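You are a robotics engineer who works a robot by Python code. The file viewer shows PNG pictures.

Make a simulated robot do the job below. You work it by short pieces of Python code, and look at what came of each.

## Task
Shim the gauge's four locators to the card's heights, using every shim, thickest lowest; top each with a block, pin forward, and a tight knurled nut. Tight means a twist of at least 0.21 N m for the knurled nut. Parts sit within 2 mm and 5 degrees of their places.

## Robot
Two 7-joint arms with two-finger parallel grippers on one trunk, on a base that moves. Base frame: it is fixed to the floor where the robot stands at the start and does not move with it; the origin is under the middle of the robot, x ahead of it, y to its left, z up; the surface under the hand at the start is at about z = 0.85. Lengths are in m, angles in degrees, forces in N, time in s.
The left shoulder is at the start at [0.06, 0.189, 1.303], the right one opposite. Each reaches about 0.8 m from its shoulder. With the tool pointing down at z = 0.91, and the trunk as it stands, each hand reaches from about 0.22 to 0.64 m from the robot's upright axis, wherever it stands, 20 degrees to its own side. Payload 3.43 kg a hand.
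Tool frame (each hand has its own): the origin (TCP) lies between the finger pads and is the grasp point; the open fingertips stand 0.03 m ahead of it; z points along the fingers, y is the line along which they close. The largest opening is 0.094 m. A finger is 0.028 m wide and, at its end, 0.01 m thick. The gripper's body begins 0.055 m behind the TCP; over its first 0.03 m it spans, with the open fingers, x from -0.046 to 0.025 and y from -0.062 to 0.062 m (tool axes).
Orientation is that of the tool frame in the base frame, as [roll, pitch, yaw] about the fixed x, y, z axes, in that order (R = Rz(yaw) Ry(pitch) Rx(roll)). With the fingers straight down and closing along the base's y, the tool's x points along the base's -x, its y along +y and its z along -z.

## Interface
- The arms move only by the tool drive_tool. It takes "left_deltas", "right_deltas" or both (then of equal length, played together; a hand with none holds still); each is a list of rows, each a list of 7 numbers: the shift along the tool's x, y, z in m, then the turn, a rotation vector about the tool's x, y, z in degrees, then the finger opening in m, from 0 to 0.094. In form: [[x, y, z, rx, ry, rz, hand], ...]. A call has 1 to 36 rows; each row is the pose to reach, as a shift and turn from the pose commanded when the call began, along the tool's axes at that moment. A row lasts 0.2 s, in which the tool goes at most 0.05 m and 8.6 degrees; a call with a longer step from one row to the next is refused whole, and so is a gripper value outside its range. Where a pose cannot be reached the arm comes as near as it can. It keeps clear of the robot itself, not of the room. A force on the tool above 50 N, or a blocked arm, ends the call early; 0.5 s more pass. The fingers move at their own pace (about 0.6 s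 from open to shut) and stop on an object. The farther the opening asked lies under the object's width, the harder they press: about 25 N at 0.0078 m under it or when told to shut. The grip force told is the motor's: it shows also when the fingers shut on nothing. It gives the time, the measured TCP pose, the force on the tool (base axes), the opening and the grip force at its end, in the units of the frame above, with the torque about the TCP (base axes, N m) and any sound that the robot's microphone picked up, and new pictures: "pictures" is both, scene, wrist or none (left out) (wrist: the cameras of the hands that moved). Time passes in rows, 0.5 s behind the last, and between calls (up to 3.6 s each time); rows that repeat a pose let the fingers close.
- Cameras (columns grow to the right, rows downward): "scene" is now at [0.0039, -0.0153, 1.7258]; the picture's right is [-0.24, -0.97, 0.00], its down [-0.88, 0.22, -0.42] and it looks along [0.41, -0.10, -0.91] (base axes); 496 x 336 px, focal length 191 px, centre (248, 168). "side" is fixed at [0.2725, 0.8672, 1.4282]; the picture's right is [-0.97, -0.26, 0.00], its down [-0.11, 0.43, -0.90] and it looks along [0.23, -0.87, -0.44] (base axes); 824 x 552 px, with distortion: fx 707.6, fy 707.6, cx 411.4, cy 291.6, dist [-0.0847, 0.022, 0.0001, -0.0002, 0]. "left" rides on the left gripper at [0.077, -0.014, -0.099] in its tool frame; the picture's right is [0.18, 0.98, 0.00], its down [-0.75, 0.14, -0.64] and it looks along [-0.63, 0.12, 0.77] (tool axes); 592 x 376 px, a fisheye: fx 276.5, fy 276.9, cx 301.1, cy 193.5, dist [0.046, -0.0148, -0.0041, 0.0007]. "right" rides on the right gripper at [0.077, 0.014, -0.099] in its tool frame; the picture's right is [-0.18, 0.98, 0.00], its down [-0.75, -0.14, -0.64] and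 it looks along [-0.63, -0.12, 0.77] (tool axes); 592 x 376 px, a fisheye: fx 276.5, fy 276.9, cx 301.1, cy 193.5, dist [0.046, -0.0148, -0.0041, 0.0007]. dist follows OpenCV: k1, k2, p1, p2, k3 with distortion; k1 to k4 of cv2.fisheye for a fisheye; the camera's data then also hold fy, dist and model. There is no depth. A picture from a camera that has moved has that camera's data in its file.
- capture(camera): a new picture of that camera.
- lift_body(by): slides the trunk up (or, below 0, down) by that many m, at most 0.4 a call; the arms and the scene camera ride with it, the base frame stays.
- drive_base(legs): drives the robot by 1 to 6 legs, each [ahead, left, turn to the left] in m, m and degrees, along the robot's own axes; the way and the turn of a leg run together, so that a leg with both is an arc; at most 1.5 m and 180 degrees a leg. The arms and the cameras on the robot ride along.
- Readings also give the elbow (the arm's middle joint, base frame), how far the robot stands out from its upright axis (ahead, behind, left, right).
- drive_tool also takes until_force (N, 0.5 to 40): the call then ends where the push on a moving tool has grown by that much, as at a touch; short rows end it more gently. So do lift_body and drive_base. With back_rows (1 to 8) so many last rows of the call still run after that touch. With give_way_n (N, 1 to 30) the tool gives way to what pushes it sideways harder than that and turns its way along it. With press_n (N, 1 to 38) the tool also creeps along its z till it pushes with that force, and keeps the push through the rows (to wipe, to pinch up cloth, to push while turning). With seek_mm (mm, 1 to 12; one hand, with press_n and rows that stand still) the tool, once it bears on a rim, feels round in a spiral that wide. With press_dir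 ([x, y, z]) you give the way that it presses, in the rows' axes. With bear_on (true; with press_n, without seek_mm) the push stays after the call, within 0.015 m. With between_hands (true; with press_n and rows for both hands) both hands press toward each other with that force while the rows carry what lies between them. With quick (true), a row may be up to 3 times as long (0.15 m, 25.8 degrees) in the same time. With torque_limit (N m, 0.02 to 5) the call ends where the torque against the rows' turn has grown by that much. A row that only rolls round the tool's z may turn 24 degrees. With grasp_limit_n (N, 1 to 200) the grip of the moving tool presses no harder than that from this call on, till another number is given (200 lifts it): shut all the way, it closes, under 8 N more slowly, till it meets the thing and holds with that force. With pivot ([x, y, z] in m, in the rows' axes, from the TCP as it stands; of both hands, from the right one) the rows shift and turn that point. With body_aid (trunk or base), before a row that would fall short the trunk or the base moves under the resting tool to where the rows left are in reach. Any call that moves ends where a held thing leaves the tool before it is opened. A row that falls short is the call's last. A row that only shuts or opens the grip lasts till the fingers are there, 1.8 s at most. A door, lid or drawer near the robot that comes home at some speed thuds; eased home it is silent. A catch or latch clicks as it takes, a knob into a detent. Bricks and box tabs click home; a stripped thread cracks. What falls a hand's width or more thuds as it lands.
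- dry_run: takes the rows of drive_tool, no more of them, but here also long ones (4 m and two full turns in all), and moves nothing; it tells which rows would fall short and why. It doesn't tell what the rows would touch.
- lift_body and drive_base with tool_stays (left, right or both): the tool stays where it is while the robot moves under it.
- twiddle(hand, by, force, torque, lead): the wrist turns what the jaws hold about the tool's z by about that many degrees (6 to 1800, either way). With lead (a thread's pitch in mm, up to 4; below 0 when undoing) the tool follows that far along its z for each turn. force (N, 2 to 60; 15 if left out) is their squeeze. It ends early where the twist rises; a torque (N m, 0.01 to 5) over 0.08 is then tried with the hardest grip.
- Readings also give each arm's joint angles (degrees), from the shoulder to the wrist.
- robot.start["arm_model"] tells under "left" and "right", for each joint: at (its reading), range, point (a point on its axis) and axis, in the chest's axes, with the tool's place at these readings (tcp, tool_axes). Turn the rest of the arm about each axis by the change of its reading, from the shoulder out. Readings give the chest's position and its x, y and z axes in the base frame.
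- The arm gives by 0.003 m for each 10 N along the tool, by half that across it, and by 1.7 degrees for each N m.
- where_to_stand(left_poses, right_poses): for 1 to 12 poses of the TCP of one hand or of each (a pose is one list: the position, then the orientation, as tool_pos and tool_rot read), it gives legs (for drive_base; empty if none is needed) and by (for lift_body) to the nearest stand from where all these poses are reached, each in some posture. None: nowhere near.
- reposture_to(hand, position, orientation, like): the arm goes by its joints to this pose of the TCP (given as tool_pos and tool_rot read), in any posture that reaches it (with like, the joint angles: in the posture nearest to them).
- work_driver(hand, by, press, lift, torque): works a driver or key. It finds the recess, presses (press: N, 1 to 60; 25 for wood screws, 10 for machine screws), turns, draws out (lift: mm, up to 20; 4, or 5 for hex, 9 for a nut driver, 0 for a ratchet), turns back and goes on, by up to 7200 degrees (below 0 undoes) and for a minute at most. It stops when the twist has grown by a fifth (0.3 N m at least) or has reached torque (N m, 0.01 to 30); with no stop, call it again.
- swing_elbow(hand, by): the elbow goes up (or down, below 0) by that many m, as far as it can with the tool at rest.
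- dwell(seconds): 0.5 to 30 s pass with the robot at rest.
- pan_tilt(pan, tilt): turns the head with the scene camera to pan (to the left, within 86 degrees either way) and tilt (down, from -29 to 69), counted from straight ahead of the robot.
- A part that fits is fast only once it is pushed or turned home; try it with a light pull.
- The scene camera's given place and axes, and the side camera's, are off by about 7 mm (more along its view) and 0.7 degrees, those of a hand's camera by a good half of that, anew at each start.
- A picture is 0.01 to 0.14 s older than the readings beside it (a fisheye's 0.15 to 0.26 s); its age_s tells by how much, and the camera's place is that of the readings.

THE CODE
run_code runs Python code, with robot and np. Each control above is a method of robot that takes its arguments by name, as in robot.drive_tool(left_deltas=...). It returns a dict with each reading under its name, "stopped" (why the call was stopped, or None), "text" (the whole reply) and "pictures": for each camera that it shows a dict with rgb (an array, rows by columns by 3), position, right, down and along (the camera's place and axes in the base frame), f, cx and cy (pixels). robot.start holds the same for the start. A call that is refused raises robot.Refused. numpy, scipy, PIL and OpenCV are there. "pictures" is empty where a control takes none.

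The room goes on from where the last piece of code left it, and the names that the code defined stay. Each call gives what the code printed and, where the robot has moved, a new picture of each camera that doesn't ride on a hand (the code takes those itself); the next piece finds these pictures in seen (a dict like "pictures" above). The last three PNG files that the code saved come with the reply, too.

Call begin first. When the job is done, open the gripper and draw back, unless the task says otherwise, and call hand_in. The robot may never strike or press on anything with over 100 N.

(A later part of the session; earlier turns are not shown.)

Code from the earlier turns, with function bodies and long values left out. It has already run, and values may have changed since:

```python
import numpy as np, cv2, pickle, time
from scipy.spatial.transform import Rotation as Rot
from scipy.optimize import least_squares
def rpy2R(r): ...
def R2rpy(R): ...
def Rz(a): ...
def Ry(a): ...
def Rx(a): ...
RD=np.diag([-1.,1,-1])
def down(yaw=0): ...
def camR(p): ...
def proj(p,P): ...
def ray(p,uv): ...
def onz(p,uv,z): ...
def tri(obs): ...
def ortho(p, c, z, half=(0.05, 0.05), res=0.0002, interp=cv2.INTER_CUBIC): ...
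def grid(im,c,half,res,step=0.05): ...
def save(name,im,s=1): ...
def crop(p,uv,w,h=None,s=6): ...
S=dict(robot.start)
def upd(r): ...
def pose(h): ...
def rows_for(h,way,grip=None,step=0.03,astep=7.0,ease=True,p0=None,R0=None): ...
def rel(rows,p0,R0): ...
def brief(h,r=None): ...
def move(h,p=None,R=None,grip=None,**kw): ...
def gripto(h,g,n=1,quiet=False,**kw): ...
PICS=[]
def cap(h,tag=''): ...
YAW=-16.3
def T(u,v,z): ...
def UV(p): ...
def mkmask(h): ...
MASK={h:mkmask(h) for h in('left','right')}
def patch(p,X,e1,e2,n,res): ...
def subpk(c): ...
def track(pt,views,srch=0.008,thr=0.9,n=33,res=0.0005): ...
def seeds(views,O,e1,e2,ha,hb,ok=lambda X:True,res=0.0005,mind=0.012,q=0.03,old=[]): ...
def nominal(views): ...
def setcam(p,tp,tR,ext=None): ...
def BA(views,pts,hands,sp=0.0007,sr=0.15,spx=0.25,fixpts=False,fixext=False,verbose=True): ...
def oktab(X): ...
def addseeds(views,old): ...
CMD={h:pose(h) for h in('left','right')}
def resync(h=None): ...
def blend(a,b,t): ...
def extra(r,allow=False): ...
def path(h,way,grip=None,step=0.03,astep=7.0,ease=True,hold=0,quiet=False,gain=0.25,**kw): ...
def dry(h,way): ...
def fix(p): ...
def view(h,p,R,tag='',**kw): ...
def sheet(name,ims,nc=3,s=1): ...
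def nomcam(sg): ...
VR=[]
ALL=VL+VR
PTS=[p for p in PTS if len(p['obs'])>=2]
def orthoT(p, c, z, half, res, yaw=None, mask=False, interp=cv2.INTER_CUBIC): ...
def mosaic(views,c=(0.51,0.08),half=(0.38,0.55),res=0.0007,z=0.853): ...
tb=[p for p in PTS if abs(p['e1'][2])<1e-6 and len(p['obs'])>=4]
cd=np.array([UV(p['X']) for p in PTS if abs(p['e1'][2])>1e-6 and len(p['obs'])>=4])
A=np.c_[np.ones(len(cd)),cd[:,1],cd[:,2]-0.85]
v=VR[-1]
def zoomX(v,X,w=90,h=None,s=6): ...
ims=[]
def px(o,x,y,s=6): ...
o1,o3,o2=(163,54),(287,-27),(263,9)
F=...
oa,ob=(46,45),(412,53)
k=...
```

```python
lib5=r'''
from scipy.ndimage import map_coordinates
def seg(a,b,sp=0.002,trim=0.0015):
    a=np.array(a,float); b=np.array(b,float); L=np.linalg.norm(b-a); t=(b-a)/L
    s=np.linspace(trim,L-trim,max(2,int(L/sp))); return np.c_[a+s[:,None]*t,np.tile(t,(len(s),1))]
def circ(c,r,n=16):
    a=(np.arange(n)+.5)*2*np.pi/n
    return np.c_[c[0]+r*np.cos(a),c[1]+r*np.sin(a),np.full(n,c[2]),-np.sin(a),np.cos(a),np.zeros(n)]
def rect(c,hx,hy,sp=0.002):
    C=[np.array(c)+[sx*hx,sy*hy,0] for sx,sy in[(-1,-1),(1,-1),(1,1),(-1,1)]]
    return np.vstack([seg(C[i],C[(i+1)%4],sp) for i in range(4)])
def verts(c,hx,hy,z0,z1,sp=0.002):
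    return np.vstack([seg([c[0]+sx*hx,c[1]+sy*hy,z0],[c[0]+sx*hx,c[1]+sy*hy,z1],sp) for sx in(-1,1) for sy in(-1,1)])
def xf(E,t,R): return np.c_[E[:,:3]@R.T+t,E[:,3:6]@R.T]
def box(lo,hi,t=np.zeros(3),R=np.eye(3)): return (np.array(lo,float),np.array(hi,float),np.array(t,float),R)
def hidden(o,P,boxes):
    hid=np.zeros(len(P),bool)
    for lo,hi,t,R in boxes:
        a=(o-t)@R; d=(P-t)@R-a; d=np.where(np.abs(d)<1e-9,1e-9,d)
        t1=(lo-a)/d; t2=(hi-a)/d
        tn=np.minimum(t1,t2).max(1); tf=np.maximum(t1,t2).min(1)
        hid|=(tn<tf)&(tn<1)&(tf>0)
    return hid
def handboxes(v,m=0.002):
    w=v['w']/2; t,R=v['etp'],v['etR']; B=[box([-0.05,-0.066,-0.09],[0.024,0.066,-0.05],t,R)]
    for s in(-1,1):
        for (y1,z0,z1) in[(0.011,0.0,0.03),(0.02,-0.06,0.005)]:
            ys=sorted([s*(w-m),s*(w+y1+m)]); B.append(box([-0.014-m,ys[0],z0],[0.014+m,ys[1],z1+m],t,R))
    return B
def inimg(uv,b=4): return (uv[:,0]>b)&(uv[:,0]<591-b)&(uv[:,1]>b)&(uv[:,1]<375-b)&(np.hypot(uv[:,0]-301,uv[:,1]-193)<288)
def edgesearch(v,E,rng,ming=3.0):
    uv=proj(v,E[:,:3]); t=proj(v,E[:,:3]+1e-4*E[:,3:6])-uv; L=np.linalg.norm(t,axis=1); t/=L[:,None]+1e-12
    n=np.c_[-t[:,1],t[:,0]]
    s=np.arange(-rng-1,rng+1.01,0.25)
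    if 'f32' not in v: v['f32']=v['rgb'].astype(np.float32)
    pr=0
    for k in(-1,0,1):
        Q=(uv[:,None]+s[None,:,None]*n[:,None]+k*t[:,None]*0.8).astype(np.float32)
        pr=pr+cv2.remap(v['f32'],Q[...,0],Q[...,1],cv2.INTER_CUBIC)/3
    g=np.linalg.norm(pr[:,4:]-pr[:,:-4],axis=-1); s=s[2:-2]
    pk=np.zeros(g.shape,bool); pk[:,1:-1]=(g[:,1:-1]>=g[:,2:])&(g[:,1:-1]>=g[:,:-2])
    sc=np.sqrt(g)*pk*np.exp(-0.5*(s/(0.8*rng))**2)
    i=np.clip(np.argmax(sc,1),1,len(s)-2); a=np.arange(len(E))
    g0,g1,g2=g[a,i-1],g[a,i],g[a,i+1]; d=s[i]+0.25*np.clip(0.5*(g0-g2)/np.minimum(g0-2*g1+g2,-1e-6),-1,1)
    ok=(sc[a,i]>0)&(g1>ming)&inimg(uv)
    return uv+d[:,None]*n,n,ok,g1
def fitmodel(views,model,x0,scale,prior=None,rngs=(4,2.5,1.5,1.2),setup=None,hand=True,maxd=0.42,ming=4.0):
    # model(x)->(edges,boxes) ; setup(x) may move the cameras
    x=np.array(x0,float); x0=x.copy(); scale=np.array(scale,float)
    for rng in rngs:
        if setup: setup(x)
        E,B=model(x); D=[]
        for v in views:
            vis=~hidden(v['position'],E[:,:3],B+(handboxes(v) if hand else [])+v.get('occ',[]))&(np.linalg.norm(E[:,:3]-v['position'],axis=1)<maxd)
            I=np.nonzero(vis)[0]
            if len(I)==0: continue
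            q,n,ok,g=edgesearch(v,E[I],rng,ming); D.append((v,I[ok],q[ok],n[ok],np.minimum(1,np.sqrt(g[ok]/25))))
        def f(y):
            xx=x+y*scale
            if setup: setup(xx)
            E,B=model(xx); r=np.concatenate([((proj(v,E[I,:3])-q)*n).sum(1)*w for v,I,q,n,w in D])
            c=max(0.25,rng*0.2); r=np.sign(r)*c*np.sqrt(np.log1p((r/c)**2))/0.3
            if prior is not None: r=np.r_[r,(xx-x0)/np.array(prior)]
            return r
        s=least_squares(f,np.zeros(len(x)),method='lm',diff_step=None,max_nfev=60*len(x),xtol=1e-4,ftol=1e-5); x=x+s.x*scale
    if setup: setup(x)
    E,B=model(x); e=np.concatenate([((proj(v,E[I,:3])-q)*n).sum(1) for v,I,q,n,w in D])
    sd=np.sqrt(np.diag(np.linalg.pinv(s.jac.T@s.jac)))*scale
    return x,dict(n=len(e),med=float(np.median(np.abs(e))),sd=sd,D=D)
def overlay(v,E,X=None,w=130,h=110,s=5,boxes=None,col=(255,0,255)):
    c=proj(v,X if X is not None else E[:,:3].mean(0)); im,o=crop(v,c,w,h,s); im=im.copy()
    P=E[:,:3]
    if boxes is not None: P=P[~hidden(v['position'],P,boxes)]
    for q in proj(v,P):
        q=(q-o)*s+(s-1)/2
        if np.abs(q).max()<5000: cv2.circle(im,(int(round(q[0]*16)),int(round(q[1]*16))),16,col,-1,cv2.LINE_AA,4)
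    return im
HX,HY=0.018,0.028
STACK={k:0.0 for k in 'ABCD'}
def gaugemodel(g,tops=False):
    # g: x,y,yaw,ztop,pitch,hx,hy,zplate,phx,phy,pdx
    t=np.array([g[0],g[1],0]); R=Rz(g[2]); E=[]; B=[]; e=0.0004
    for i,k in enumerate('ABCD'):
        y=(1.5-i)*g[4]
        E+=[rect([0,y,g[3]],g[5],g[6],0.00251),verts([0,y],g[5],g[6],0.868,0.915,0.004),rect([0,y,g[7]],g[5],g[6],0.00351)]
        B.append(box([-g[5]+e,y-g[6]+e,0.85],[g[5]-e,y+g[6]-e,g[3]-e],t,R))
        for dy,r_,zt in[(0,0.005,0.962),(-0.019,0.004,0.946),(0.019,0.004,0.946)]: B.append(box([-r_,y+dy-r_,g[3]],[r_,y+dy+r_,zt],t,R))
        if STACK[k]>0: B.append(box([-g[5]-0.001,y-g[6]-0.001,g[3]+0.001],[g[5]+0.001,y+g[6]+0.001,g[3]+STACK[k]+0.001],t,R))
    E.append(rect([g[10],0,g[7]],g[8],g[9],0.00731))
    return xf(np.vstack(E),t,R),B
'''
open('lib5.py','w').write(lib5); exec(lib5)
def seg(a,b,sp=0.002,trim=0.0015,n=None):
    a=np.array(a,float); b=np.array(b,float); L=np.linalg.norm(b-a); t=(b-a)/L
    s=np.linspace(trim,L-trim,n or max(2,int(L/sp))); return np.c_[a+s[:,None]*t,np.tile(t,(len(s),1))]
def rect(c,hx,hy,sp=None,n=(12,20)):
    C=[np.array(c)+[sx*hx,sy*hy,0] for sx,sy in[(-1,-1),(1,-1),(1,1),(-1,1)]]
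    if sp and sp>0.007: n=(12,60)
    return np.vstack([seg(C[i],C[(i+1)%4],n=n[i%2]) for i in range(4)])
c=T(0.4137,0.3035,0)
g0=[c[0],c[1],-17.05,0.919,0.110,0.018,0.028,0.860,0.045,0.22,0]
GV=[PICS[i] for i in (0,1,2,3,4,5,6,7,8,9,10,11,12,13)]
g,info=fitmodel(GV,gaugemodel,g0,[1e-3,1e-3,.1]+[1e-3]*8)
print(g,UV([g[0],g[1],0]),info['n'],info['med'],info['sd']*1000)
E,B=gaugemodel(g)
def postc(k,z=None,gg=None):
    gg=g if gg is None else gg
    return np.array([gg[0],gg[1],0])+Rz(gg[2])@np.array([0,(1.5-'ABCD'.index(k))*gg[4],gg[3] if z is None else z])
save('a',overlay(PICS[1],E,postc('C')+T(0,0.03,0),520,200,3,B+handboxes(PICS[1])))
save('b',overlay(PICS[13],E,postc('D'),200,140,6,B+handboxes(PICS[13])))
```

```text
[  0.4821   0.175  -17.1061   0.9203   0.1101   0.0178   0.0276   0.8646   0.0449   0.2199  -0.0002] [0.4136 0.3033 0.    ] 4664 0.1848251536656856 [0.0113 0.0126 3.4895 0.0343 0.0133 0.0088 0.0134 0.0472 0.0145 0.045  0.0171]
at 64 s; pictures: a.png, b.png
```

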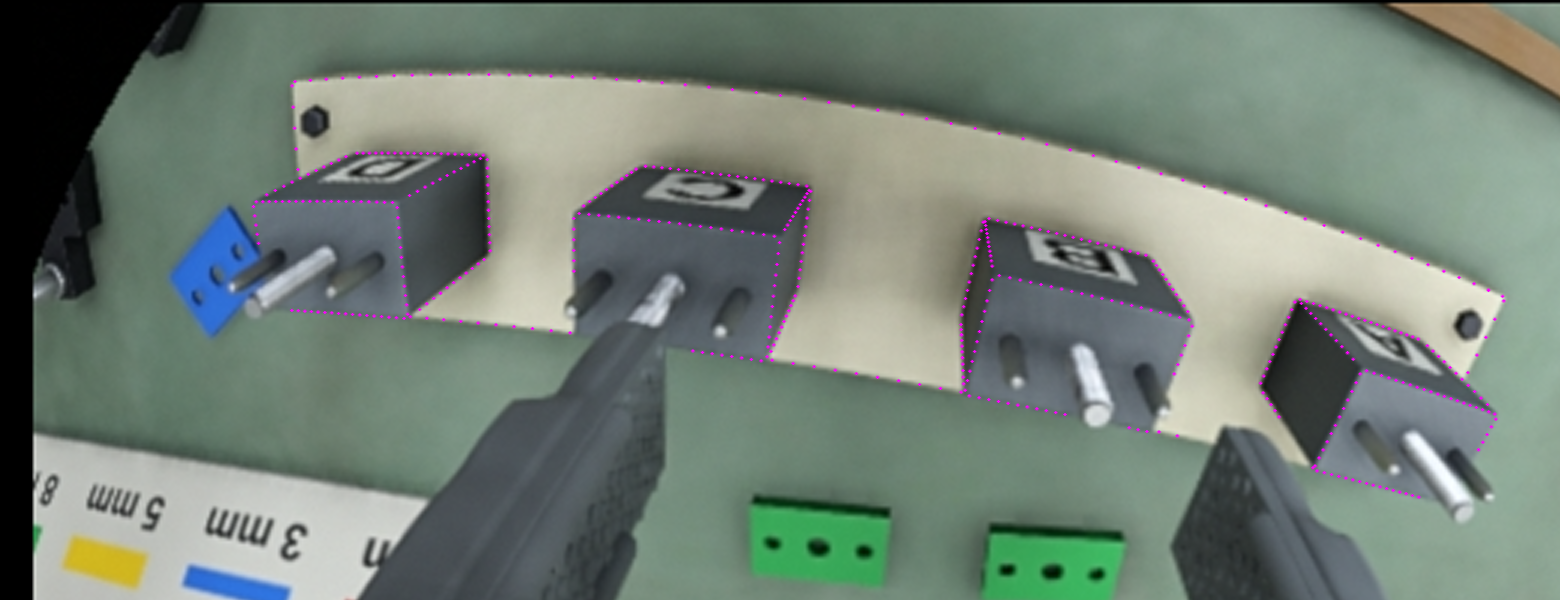

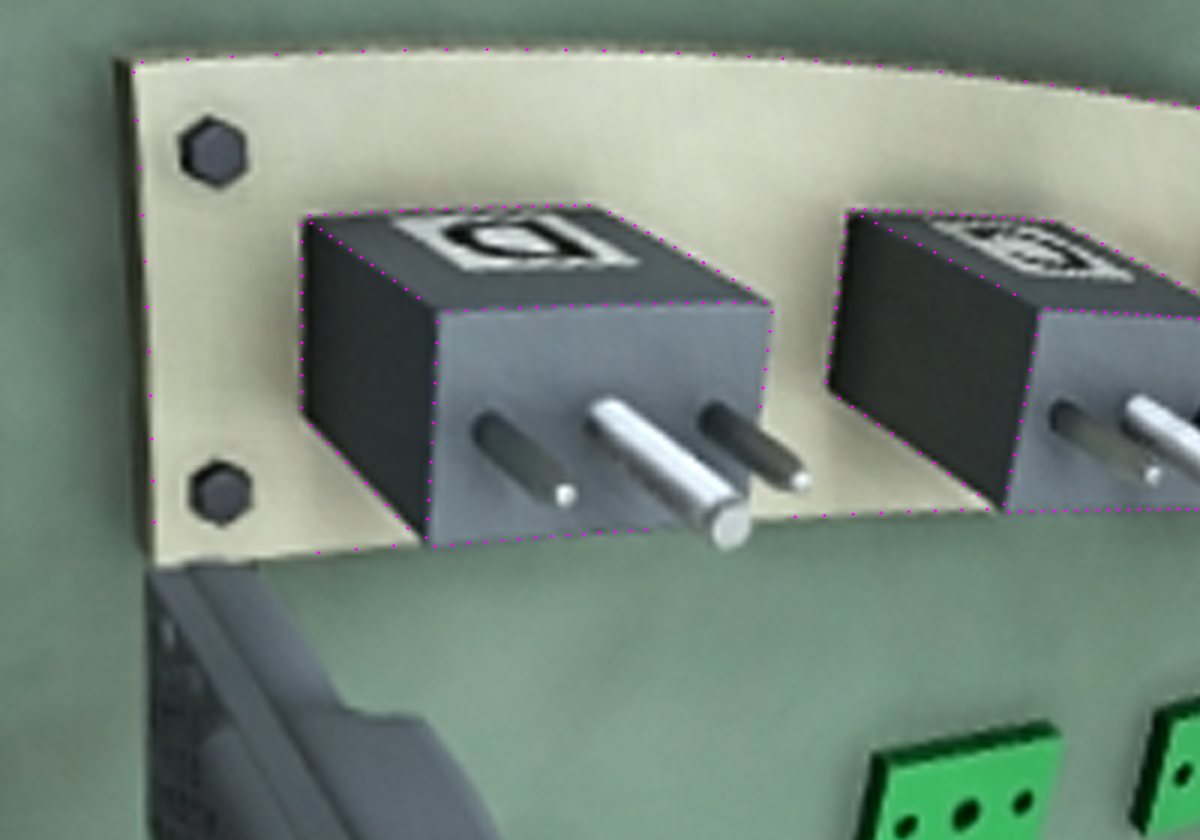

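```python
T0=lambda u,v,z=0: Rz(-16.3)@np.array([u,v,z])
YAW=-17.106; GG=g.copy(); ZT=0.8502
for k,z0 in zip('ABCD',(0.957,0.953,0.961,0.956)):
    def m(x): return circ(postc(k,x[2])+[x[0],x[1],0],x[3],24),[]
    vs=[v for v in GV if np.linalg.norm(v['position']-postc(k))<0.28]
    x,i=fitmodel(vs,m,[0,0,z0,0.0036],[1e-3]*4,rngs=(3,2,1.5,1.2)); print(k,x*1000,i['n'],i['med'])
    if k=='A': ims=[]
    v=min(vs,key=lambda v:np.linalg.norm(v['position']-postc(k))+1*(hidden(v['position'],postc(k,0.955)[None],handboxes(v))[0] or not inimg(proj(v,postc(k,0.955)[None]),20)[0]))
    ims.append(overlay(v,np.vstack([m(x)[0]]+[circ(postc(k,0.945)+T(0,s*0.019,0),0.0015,8) for s in(-1,1)]),None,60,50,8))
sheet('a',ims,4)
TH=dict(r=0.002,b=0.003,y=0.005,g=0.008,k=0.016)
def shimE(th,bottom=True):
    E=[rect([0,0,th],0.018,0.028),circ([0,0,th],0.0047,20),circ([0,0.019,th],0.0035,16),circ([0,-0.019,th],0.0035,16)]
    if bottom and th>=0.005: E.append(rect([0,0,0],0.018,0.028))
    return np.vstack(E)
def shimbox(th,t,R,e=0.0004): return box([-0.018+e,-0.028+e,-0.001],[0.018-e,0.028-e,th-e],t,R)
def fitshim(views,c,yaw,th,z=None,rngs=(5,3,2,1.3,1.2),freez=False,tilt=False):
    E0=shimE(th); z=ZT if z is None else z
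    def m(x):
        R=Rz(x[2])@Rx(x[4])@Ry(x[5]); t=np.array([x[0],x[1],x[3]]); return xf(E0,t,R),[shimbox(th,t,R)]
    x,i=fitmodel(views,m,[c[0],c[1],yaw,z,0,0],[1e-3,1e-3,.3,1e-3,.3,.3],prior=[.02,.02,30,0.01 if freez else 1e-5]+[20 if tilt else 0.01]*2,rngs=rngs)
    i['E'],i['B']=m(x); return x,i
SH={'g1':(0.536,0.390,6),'g2':(0.543,0.293,2),'g3':(0.467,-0.243,34),'y1':(0.648,0.339,-3),'y2':(0.320,-0.306,100),'r1':(0.702,0.403,90),'r2':(0.351,-0.186,35),'r3':(0.788,-0.114,15),'b1':(0.446,0.018,33),'b2':(0.798,0.16,0),'b3':(0.746,-0.329,90)}
OBJ={}; ims=[]
for n,(u,v_,a) in SH.items():
    c=T0(u,v_,ZT)
    vs=[v for v in ALL if inimg(proj(v,c[None]),10)[0] and not hidden(v['position'],c[None],handboxes(v))[0]]
    if n=='r3': vs=[PICS[21]]
    if n=='b2': vs=[PICS[10]]
    if n=='b3': vs=[PICS[21],PICS[20]]
    vs=sorted(vs,key=lambda v:np.linalg.norm(v['position']-c))[:4]
    try:
        x,i=fitshim(vs,c,-16.3+a,TH[n[0]],freez=len(vs)>2)
    except Exception as e: print(n,'fail',e); OBJ[n]=np.r_[c[:2],-16.3+a,ZT,0,0]; continue
    OBJ[n]=x; print(n,UV([x[0],x[1],x[3]]),round(x[2]-YAW,1),i['n'],round(i['med'],2))
    ims.append(overlay(vs[0],i['E'],None,80,64,5,i['B']))
sheet('b',ims,4)
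```

```text
A [ -0.0503   0.1957 958.0301   3.0331] 72 0.12939423311114226
B [ -0.031    0.0609 953.467    3.0185] 176 0.178655350118177
C [ -0.1853   0.1263 962.6658   3.4928] 96 0.31843527014654405
D [  0.031    0.1853 956.5376   2.947 ] 168 0.17361509841226513
g1 [0.531  0.3983 0.8498] 7.6 564 0.2
g2 [0.5375 0.3008 0.8501] 4.3 593 0.22
g3 [ 0.4689 -0.2363  0.8507] 34.6 561 0.14
y1 [0.643  0.3484 0.8504] -3.3 476 0.22
y2 [ 0.3248 -0.2991  0.8517] 101.8 508 0.16
r1 [0.6982 0.4122 0.8484] 90.2 193 0.18
r2 [ 0.3543 -0.1808  0.8506] 35.0 445 0.17
r3 fail need at least one array to concatenate
b1 [0.4457 0.0242 0.8508] 34.5 422 0.13
b2 fail need at least one array to concatenate
b3 [ 0.7512 -0.3187  0.8502] 91.2 102 0.19
at 64 s; pictures: a.png, b.png
```

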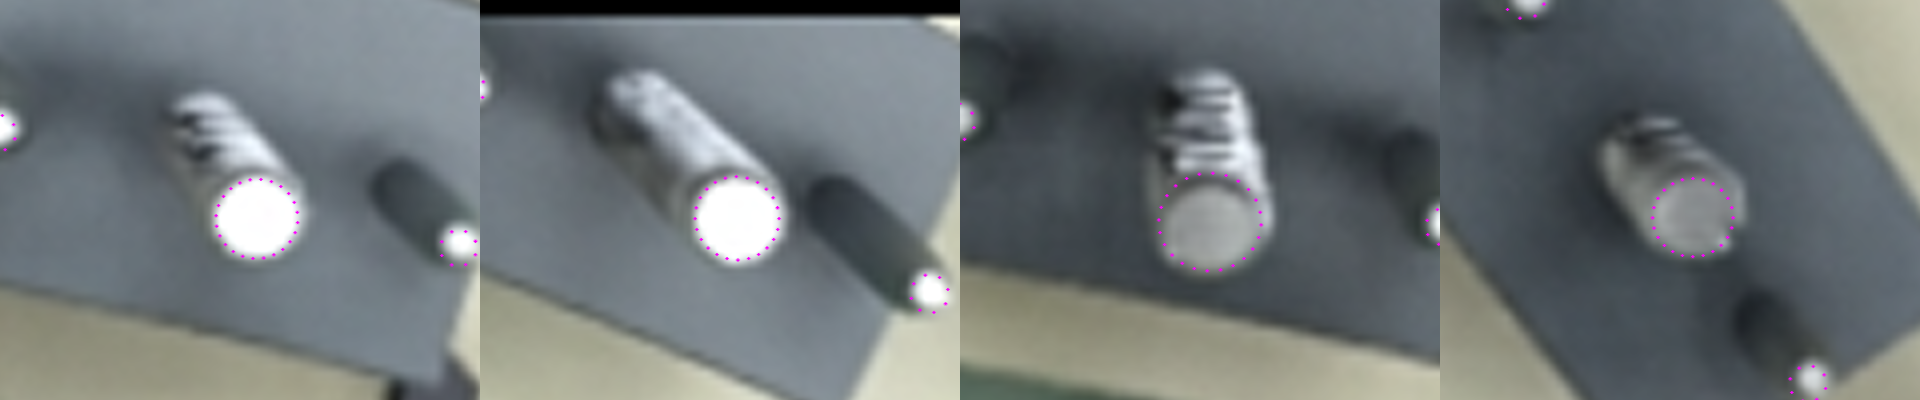

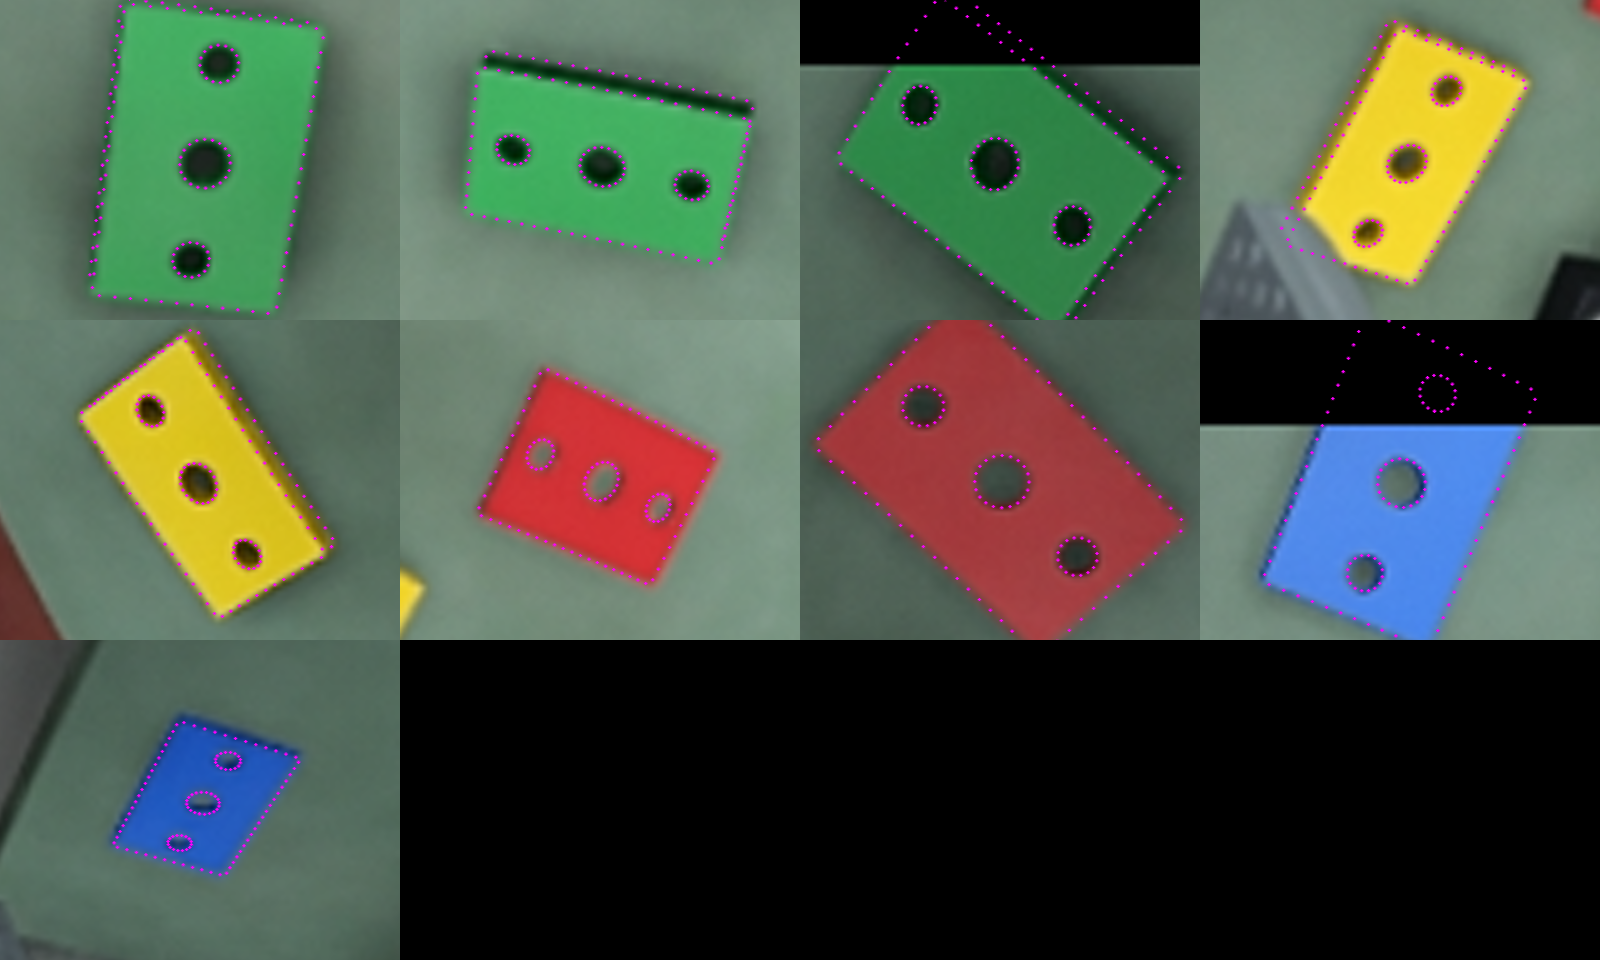

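```python
STUD=dict(A=0.9583,B=0.9533,C=0.9633,D=0.9563)
move('right',T(0.42,-0.25,1.08),down(YAW))
def settle(h,tag=''):
    upd(robot.dwell(seconds=0.5)); return cap(h,tag)
def near(a,ref,per=180): return a-per*np.round((a-ref)/per)
h='left'; x=OBJ['g2']; yw=near(x[2],YAW)
path(h,[([x[0],x[1],1.03],down(yw)),([x[0],x[1],ZT+0.03+0.03],None)],grip=0.074,hold=1)
v=settle(h); x,i=fitshim([v],x,x[2],0.008); print(x,i['n'],i['med'])
print('shim in tool',v['etR'].T@(np.array([x[0],x[1],ZT])-v['etp']))
w=v['w']/2
Ef=xf(np.vstack([rect([0,s*(w+0.005),0.03],0.014,0.005,n=(8,4)) for s in(-1,1)]),v['etp'],v['etR'])
save('a',overlay(v,np.vstack([i['E'],Ef]),None,260,180,5))
```

```text
>> right hand out of reach, approached as far as the arm can: row 7 (row 7: joint 5 at its end (1 is at the shoulder); short by 0.008 m and 2.0 degrees)
r pos [ 0.3469 -0.3894  1.0767] rot [178.8, 4.2, 170.2] F [-0.3, 0.1, 0.3] T [-0.01, -0.01, 0.01] w 0.0941 gf 0.1 
l pos [0.6038 0.1328 0.9091] rot [180.0, 0.0, 167.2] F [0.1, 0.6, -0.4] T [-0.02, 0.01, 0.01] w 0.0738 gf 0.0 
[  0.6029   0.1298 -12.7153   0.8502  -0.0001  -0.    ] 137 0.14866215540511393
shim in tool [-0.0006 -0.0034  0.0584]
at 70 s; pictures: scene, side, a.png
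```

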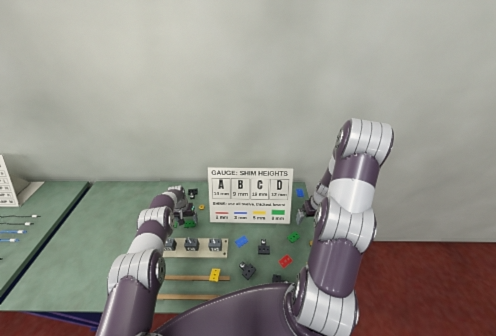

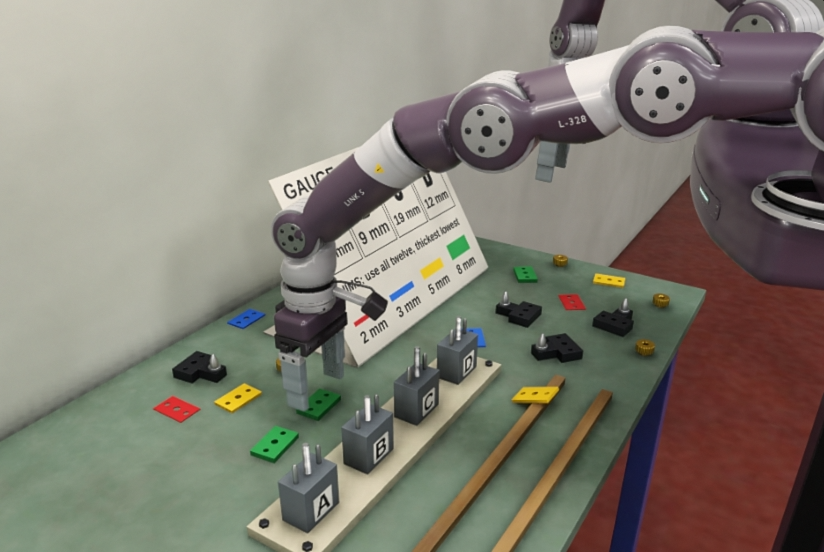

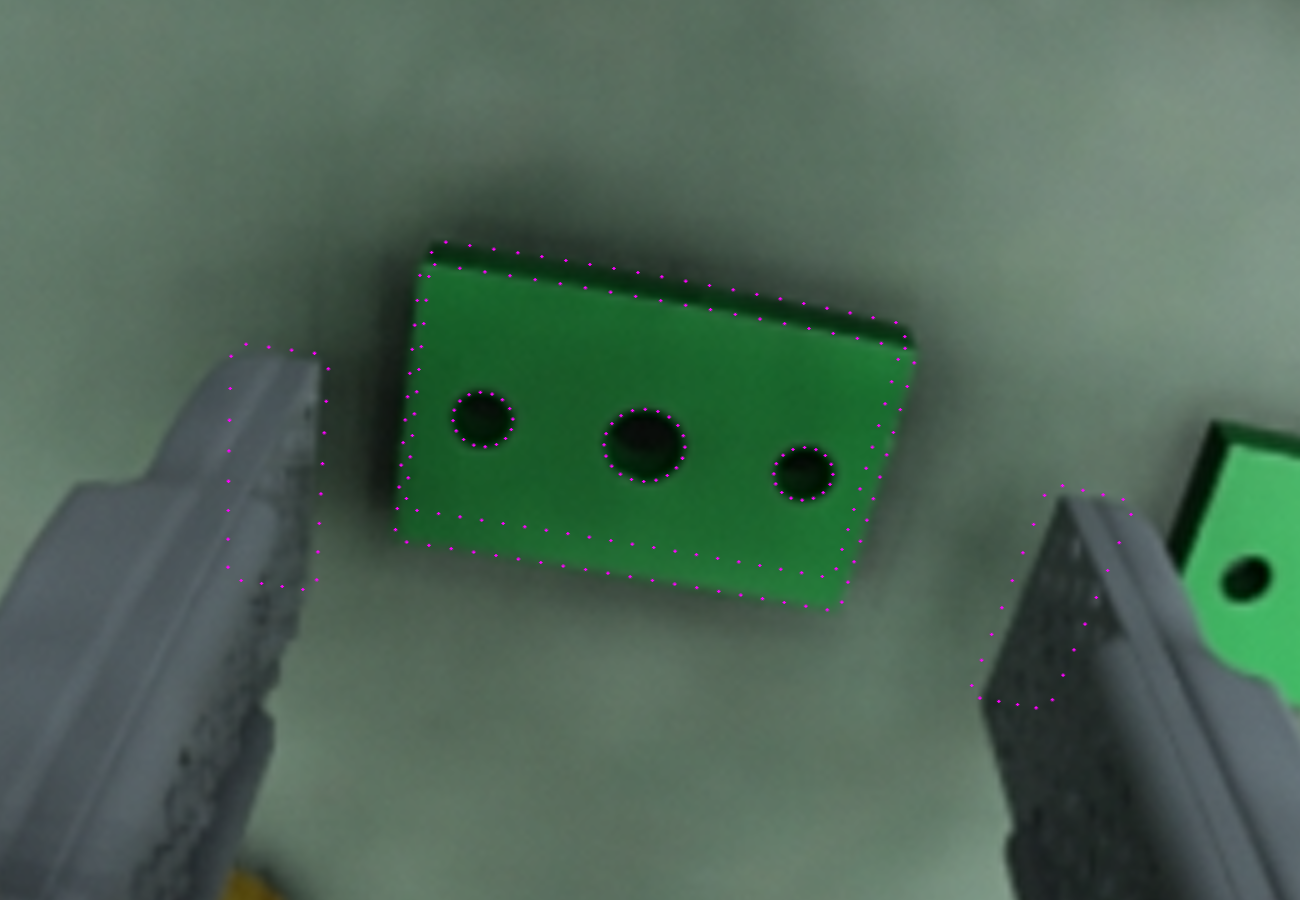

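```python
def nudge(h,dp=(0,0,0),dR=None,**kw):
    p,R=CMD[h]; kw.setdefault('gain',0.0); kw.setdefault('quiet',True)
    return move(h,p+np.asarray(dp,float),R if dR is None else dR@R,**kw)
def errto(v,p,R):
    return np.asarray(p)-v['etp'], R@v['etR'].T
def rv(R): return Rot.from_matrix(R).as_rotvec(degrees=True)
print('cmd',CMD[h][0],S['left_joint angles'])
for z in (0.895,0.886):
    dp,dR=errto(v,[x[0],x[1],z],down(x[2])); nudge(h,dp,dR,hold=1)
    v=settle(h); x,i=fitshim([v],x,x[2],0.008); dp,dR=errto(v,[x[0],x[1],z],down(x[2])); print(dp*1000,rv(dR),x[:3],'cmd',CMD[h][0])
r=nudge(h,[dp[0],dp[1],-0.010],until_force=3,step=0.001,ease=False,quiet=False)
print(r['text'])
v=settle(h); print(v['etp']); brief(h)
x,i=fitshim([v],x,x[2],0.008,freez=True); print(x,v['etR'].T@(np.array([x[0],x[1],x[3]])-v['etp']))
```

```text
cmd [0.6026 0.1303 0.9099] [-5.8, 93.5, 1.9, 34.6, 0.1, 49.9, -7.0]
[0.4852 1.0741 0.1428] [-0.0384  0.0795  0.0551] [  0.6027   0.1293 -12.7618] cmd [0.6024 0.1268 0.8963]
[-0.0045  0.3534 -0.4577] [-0.0201  0.0791  0.1281] [  0.6026   0.1296 -12.6569] cmd [0.6029 0.1279 0.8874]
   >> stopped in row 10 (left hand): the force on the tool changed by as much as was asked; the commanded pose now lies on the row's line, as far along as the tool got
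l pos [0.6009 0.127  0.8799] rot [180.0, 0.0, 167.2] F [-1.7, 0.0, 0.6] T [-0.02, 0.0, 0.0] w 0.0738 gf 0.2 STOP: stopped in row 10 (left hand): the force on the tool changed by as much as was asked; the commanded pose now lies on the row's line, as far along as the tool got
time_s: 75.0
left_tool_pos: [0.6009, 0.127, 0.8799]
left_tool_rot: [180.0, 0.0, 167.2]
left_ft_force: [-1.7, 0.0, 0.6]
left_torque: [-0.02, 0.0, 0.0]
left_gripper_width: 0.0738
left_grasp_force: 0.2
left_joint angles: [-6.3, 106.3, -5.1, 23.5, 0.0, 55.2, -6.5]
left_elbow: [0.3607, 0.1567, 1.2153]
right_tool_pos: [0.3459, -0.3907, 1.0771]
right_tool_rot: [178.8, 4.2, 170.3]
right_ft_force: [-0.1, 0.5, -0.2]
right_torque: [-0.02, -0.02, 0.0]
right_gripper_width: 0.0941
right_grasp_force: 0.1
right_joint angles: [36.9, 45.8, -8.6, 128.9, -164.0, -11.0, 137.1]
right_elbow: [0.2493, -0.3355, 1.5385]
left joints allow a turn about the tool's z of: [160.0, -180.0]
trunk travel left (down, up): [-0.893, 0.097]
robot x, y, heading: [-0.0037, -0.0003, -0.1]
stands out: [0.651, 0.23, 0.26, 0.454]
chest position: [0.0022, -0.0006, 1.3213]
chest axes: [[1.0, 0.0, -0.0019], [0.0, 1.0, 0.0009], [0.0019, -0.0009, 1.0]]
head pan, tilt: [-16.0, 45.1]
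stopped in row 10 (left hand): the force on the tool changed by as much as was asked; the commanded pose now lies on the row's line, as far along as the tool got
[0.602  0.1274 0.8797]
l pos [0.601  0.1269 0.8799] rot [180.0, 0.0, 167.2] F [-1.5, 0.2, 2.1] T [-0.04, 0.02, 0.0] w 0.0737 gf 0.0 
[  0.602    0.1288 -12.8299   0.8505  -0.0001   0.    ] [0.0003 0.0014 0.0292]
at 76 s; pictures: scene, side
```

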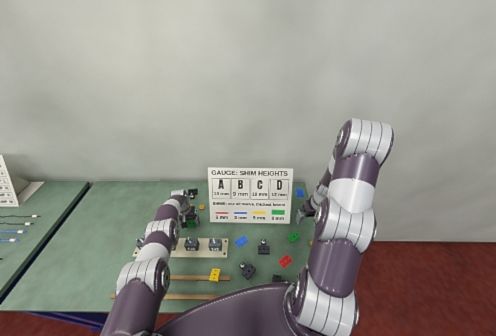

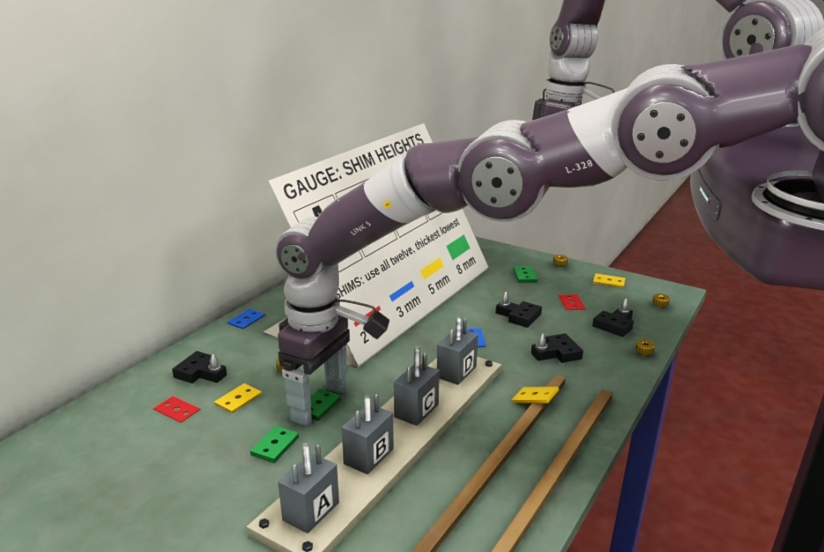

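```python
CMD[h]=(np.array([0.6020,0.1274,0.8790]),CMD[h][1])
nudge(h,[0.0002,0.0012,0.0017],hold=1,quiet=False)
gripto(h,0.048,n=2)
v0=cap(h)
nudge(h,[0,0,0.03],step=0.015,quiet=False)
v=settle(h)
def fitheld(v,E0,boxf,x0=(0,0,0,0.031,0,0),prior=(.01,.01,10,0.002,3,3),rngs=(5,3,2,1.3,1.2)):
    # object frame: z up. In the tool: origin at x[0],x[1],x[3]
    def loc(x): return np.array([x[0],x[1],x[3]]), Rz(x[2])@Rx(x[4])@Ry(x[5])@RD
    def m(x):
        t,R=loc(x); t=v['etp']+v['etR']@t; R=v['etR']@R; return xf(E0,t,R),boxf(t,R)
    x,i=fitmodel([v],m,x0,[1e-3,1e-3,.3,1e-3,.3,.3],prior=prior,rngs=rngs)
    i['E'],i['B']=m(x); i['t'],i['R']=loc(x); return x,i
xh,ih=fitheld(v,shimE(0.008),lambda t,R:[shimbox(0.008,t,R)]); print(xh,ih['n'],ih['med'],ih['sd'])
save('a',overlay(v,ih['E'],None,200,140,6,ih['B']))
```

```text
l pos [0.6027 0.1287 0.8811] rot [180.0, 0.0, 167.2] F [-0.2, 0.8, 0.0] T [-0.04, 0.0, 0.01] w 0.0738 gf 0.0 
l pos [0.6029 0.1286 0.8812] rot [180.0, 0.0, 167.2] F [-0.9, 1.8, 1.4] T [-0.03, -0.01, 0.0] w 0.0555 gf 24.7 
l pos [0.6012 0.1294 0.9113] rot [179.9, -0.1, 167.2] F [0.6, 0.5, -0.7] T [-0.02, 0.01, 0.01] w 0.0555 gf 25.2 
[-0.0008  0.0005 -0.4815  0.0321 -0.8364 -1.0939] 111 0.18023048266500521 [0.0002 0.0001 0.3903 0.0003 0.6791 0.3236]
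at 81 s; pictures: scene, side, a.png
```

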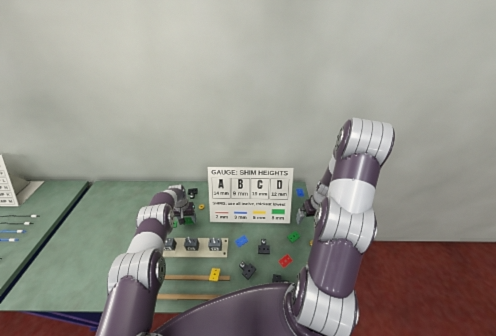

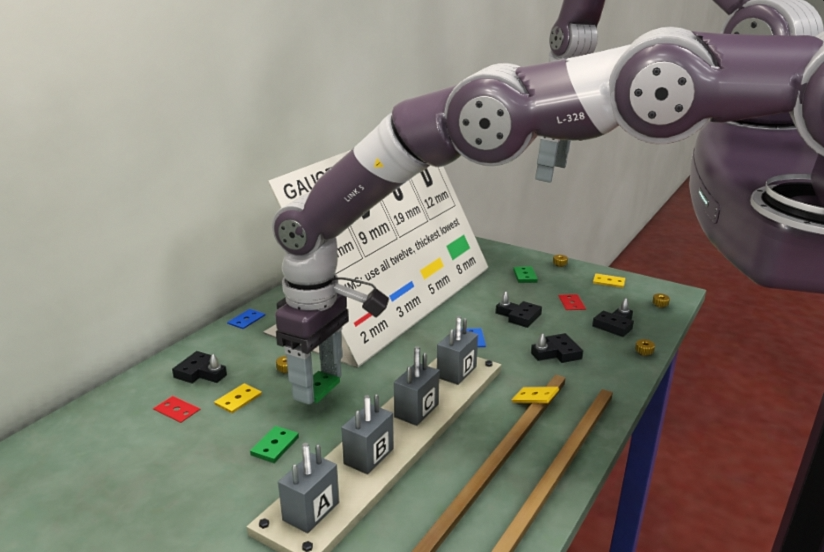

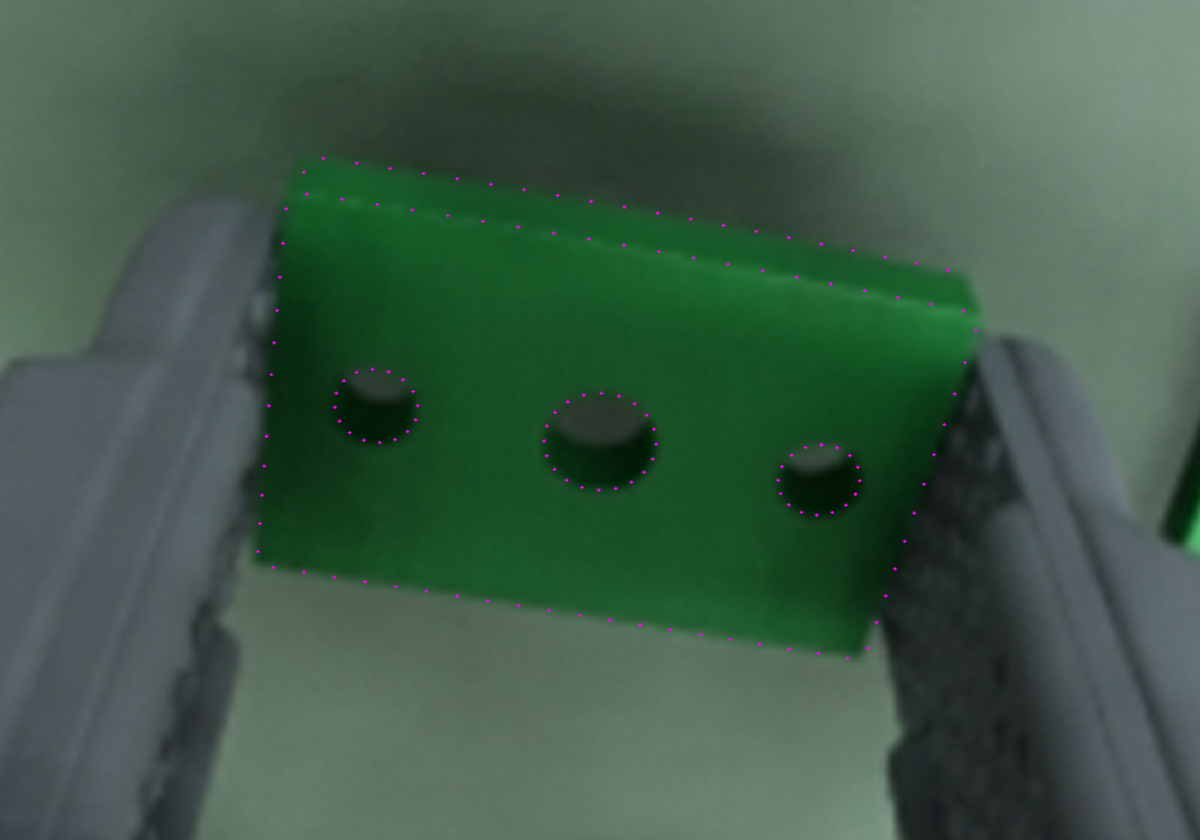

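```python
def locate(v,sp=0.0015,sr=0.08,rngs=(4,2.5,1.5,1.2)):
    E,B=gaugemodel(GG); B=B+EXTRAOCC
    tp,tR=v['tp'],v['tR']
    def setup(x): setcam(v,tp+x[:3],Rot.from_rotvec(x[3:],degrees=True).as_matrix()@tR)
    occ=v.get('occ_tool',[])
    def m(x): return E,B+[(lo,hi,v['etp']+v['etR']@t,v['etR']@R) for lo,hi,t,R in occ]
    x,i=fitmodel([v],m,np.zeros(6),[1e-3]*3+[.1]*3,prior=[sp]*3+[sr]*3,rngs=rngs,setup=setup,maxd=0.36)
    i['E'],i['B']=m(x); return x,i
EXTRAOCC=[]
HELD={}
def heldfit(h,v,th,zb,E0=None,boxf=None,x0=None):
    E0=shimE(th) if E0 is None else E0; boxf=boxf or (lambda t,R:[shimbox(th,t,R)])
    xh,ih=fitheld(v,E0,boxf,x0=(0,0,0,zb,0,0) if x0 is None else x0,prior=(.01,.01,3,0.0002,0.25,0.15))
    return xh,ih
def heldocc(H,m=0.002):
    return [box([-0.018-m,-0.028-m,-m],[0.018+m,0.028+m,H['th']+m],H['t'],H['R'])]+[(lo,hi,H['t'],H['R']) for lo,hi in H.get('more',[])]
def objerr(h,k,z,tag='',yaw=0):
    H=HELD[h]; v=settle(h,tag); v['occ_tool']=heldocc(H)
    x,i=locate(v)
    Rt=Rz(YAW+yaw)@H['R'].T
    if H.get('level',True): Rt=down(YAW+yaw+R2rpy(RD@H['R'].T@np.eye(3))[2]*0+H['dyaw'])
    pt=postc(k,z,GG)-Rt@H['t']
    dp,dR=errto(v,pt,Rt)
    de=postc(k,z,GG)-(v['etp']+v['etR']@H['t'])
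    print('  loc',(x[:3]*1000).round(2),x[3:].round(2),i['n'],round(i['med'],2),'| obj err uvz',(UV(de)*1000).round(2),'rot',UV(rv(dR)).round(2))
    return v,i,dp,dR,de
xh,ih=heldfit(h,v,0.008,0.031); print(xh,ih['med'])
HELD[h]=dict(t=ih['t'],R=ih['R'],th=0.008,dyaw=xh[2])
k='C'; zc=STUD[k]+0.004
p=postc(k,zc,GG)-down(YAW)@HELD[h]['t']
path(h,[(CMD[h][0]*[1,1,0]+[0,0,1.02],None),([p[0],p[1],1.02],down(YAW)),(p,None)],hold=1)
for it in range(3):
    v,i,dp,dR,de=objerr(h,k,zc)
    if it<2: nudge(h,dp,dR,hold=1)
xh,ih=heldfit(h,v,0.008,0.031); print(xh,ih['med'])
save('a',overlay(v,np.vstack([i['E'],ih['E']]),postc(k,0.93,GG),500,220,3,i['B'][:-1]+ih['B']+handboxes(v)))
```

```text
[-0.0001  0.0003 -0.1258  0.031  -0.072  -0.0615] 0.22545240630831823
l pos [0.4647 0.1228 0.9997] rot [179.8, -0.1, 163.3] F [0.7, -0.7, -0.6] T [0.01, -0.02, -0.01] w 0.0555 gf 24.6 
  loc [ 0.45  0.24 -0.27] [-0.06  0.07 -0.  ] 497 0.18 | obj err uvz [ 0.32 -0.72 -0.49] rot [-0.08 -0.14 -0.47]
  loc [ 0.11 -0.14 -0.08] [-0.01 -0.01  0.04] 496 0.16 | obj err uvz [ 0.19 -0.15 -0.56] rot [0.42 0.26 0.04]
  loc [ 0.14 -0.44  0.67] [-0.08 -0.01 -0.  ] 500 0.17 | obj err uvz [-0.11  0.48 -0.35] rot [-0.13 -0.32  0.04]
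[-0.0002  0.0003 -0.1439  0.0312 -0.0393  0.0323] 0.27264573339059217
at 87 s; pictures: scene, side, a.png
```

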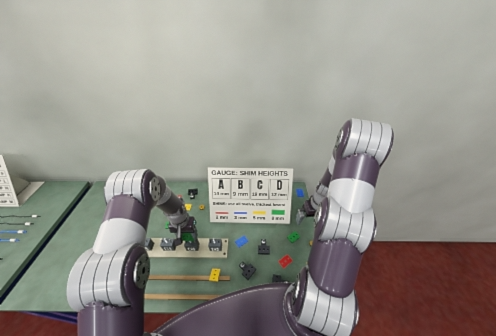

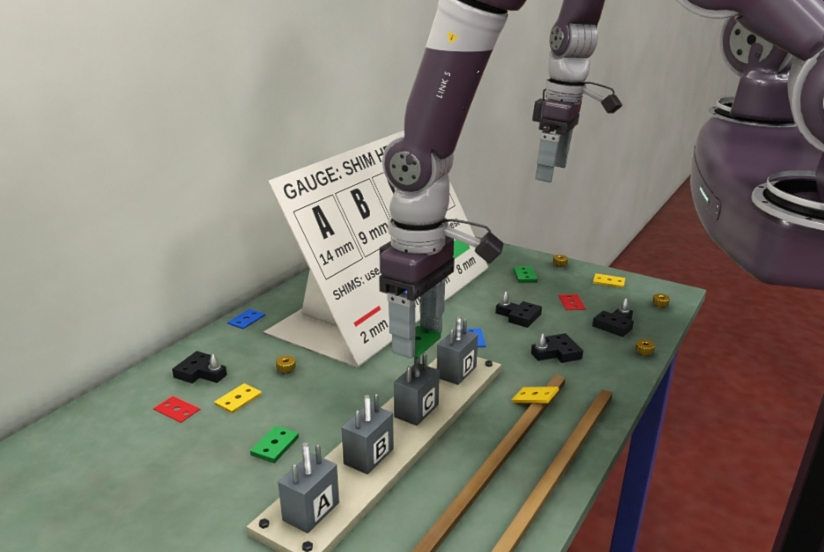

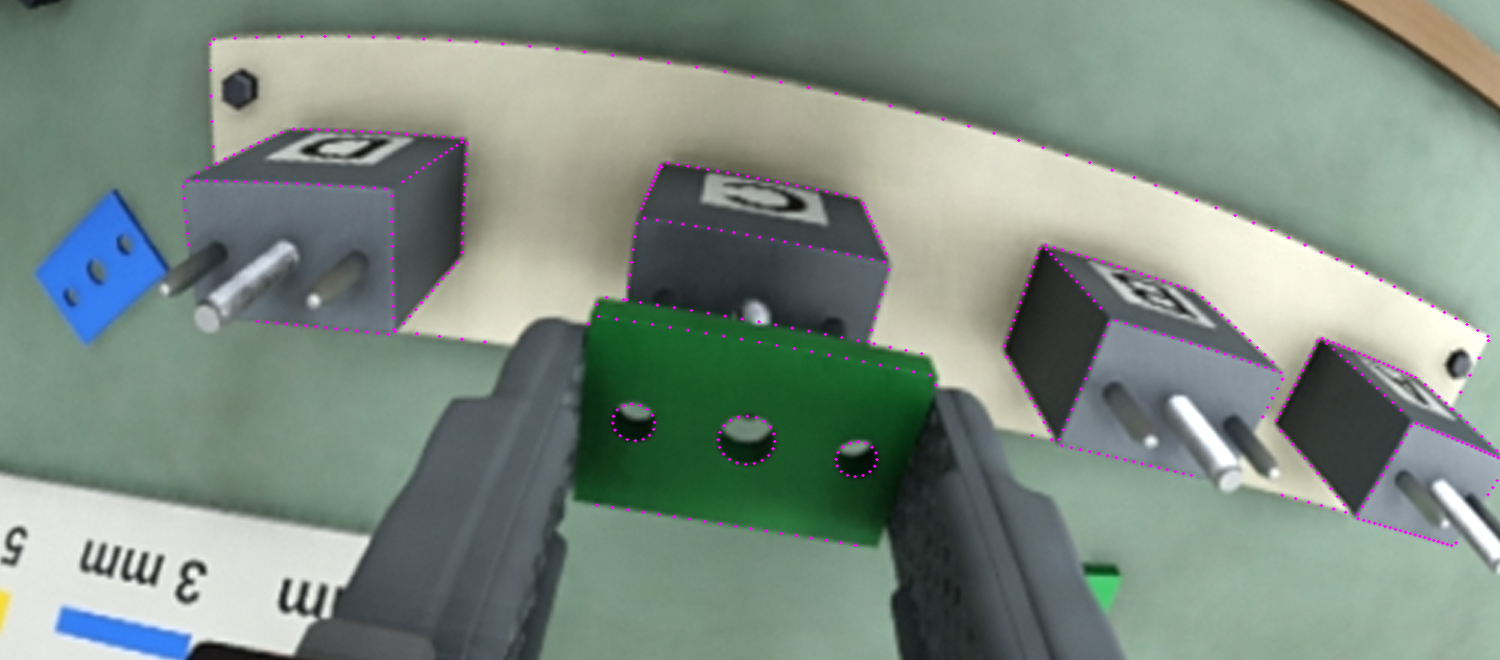

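```python
def lower(h,dz,F=5,dxy=(0,0),step=0.004,**kw):
    p,R=CMD[h]; tgt=p+[dxy[0],dxy[1],-dz]
    r=move(h,tgt,R,until_force=F,step=step,ease=False,gain=0.0,quiet=True,**kw)
    if r['stopped']:
        zz=S[h+'_tool_pos'][2]; t=np.clip((p[2]-zz)/dz,0,1) if dz else 1
        CMD[h]=(p+(tgt-p)*t,R)
    return r
r=lower(h,0.014); brief(h)
v,i,dp,dR,de=objerr(h,k,STUD[k]-0.010)
save('a',crop(v,proj(v,postc(k,0.95,GG)),200,140,5)[0])
if not r['stopped']:
    r=lower(h,STUD[k]-0.010-0.9203-de[2]+0.003,dxy=de[:2]*0.7); brief(h)
    v,i,dp,dR,de=objerr(h,k,0.9203)
    save('b',crop(v,proj(v,postc(k,0.92,GG)),200,140,5)[0])
```

```text
l pos [0.4661 0.1228 0.9847] rot [179.9, -0.4, 162.7] F [-0.7, 0.5, -0.7] T [0.01, -0.02, -0.03] w 0.0555 gf 25.0 
  loc [0.57 0.69 0.36] [-0.07  0.01  0.05] 473 0.17 | obj err uvz [ 0.48 -1.   -0.65] rot [-0.12 -0.29  0.04]
   >> stopped in row 6 (left hand): the force on the tool changed by as much as was asked; the commanded pose now lies on the row's line, as far along as the tool got
l pos [0.4667 0.1216 0.9677] rot [179.8, -0.4, 162.7] F [0.4, 1.4, -2.1] T [0.04, -0.01, 0.01] w 0.0555 gf 24.9 STOP: stopped in row 6 (left hand): the force on the tool changed by as much as was asked; the commanded pose now lies on the row's line, as far along as the tool got
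l pos [0.4667 0.1216 0.9677] rot [179.8, -0.4, 162.7] F [0.4, 1.4, -2.1] T [0.04, -0.01, 0.01] w 0.0555 gf 24.9 
  loc [ 0.38  0.49 -0.38] [-0.02 -0.06  0.02] 468 0.16 | obj err uvz [ -0.57   0.38 -16.07] rot [-0.29 -0.22  0.03]
at 91 s; pictures: scene, side, a.png, b.png
```

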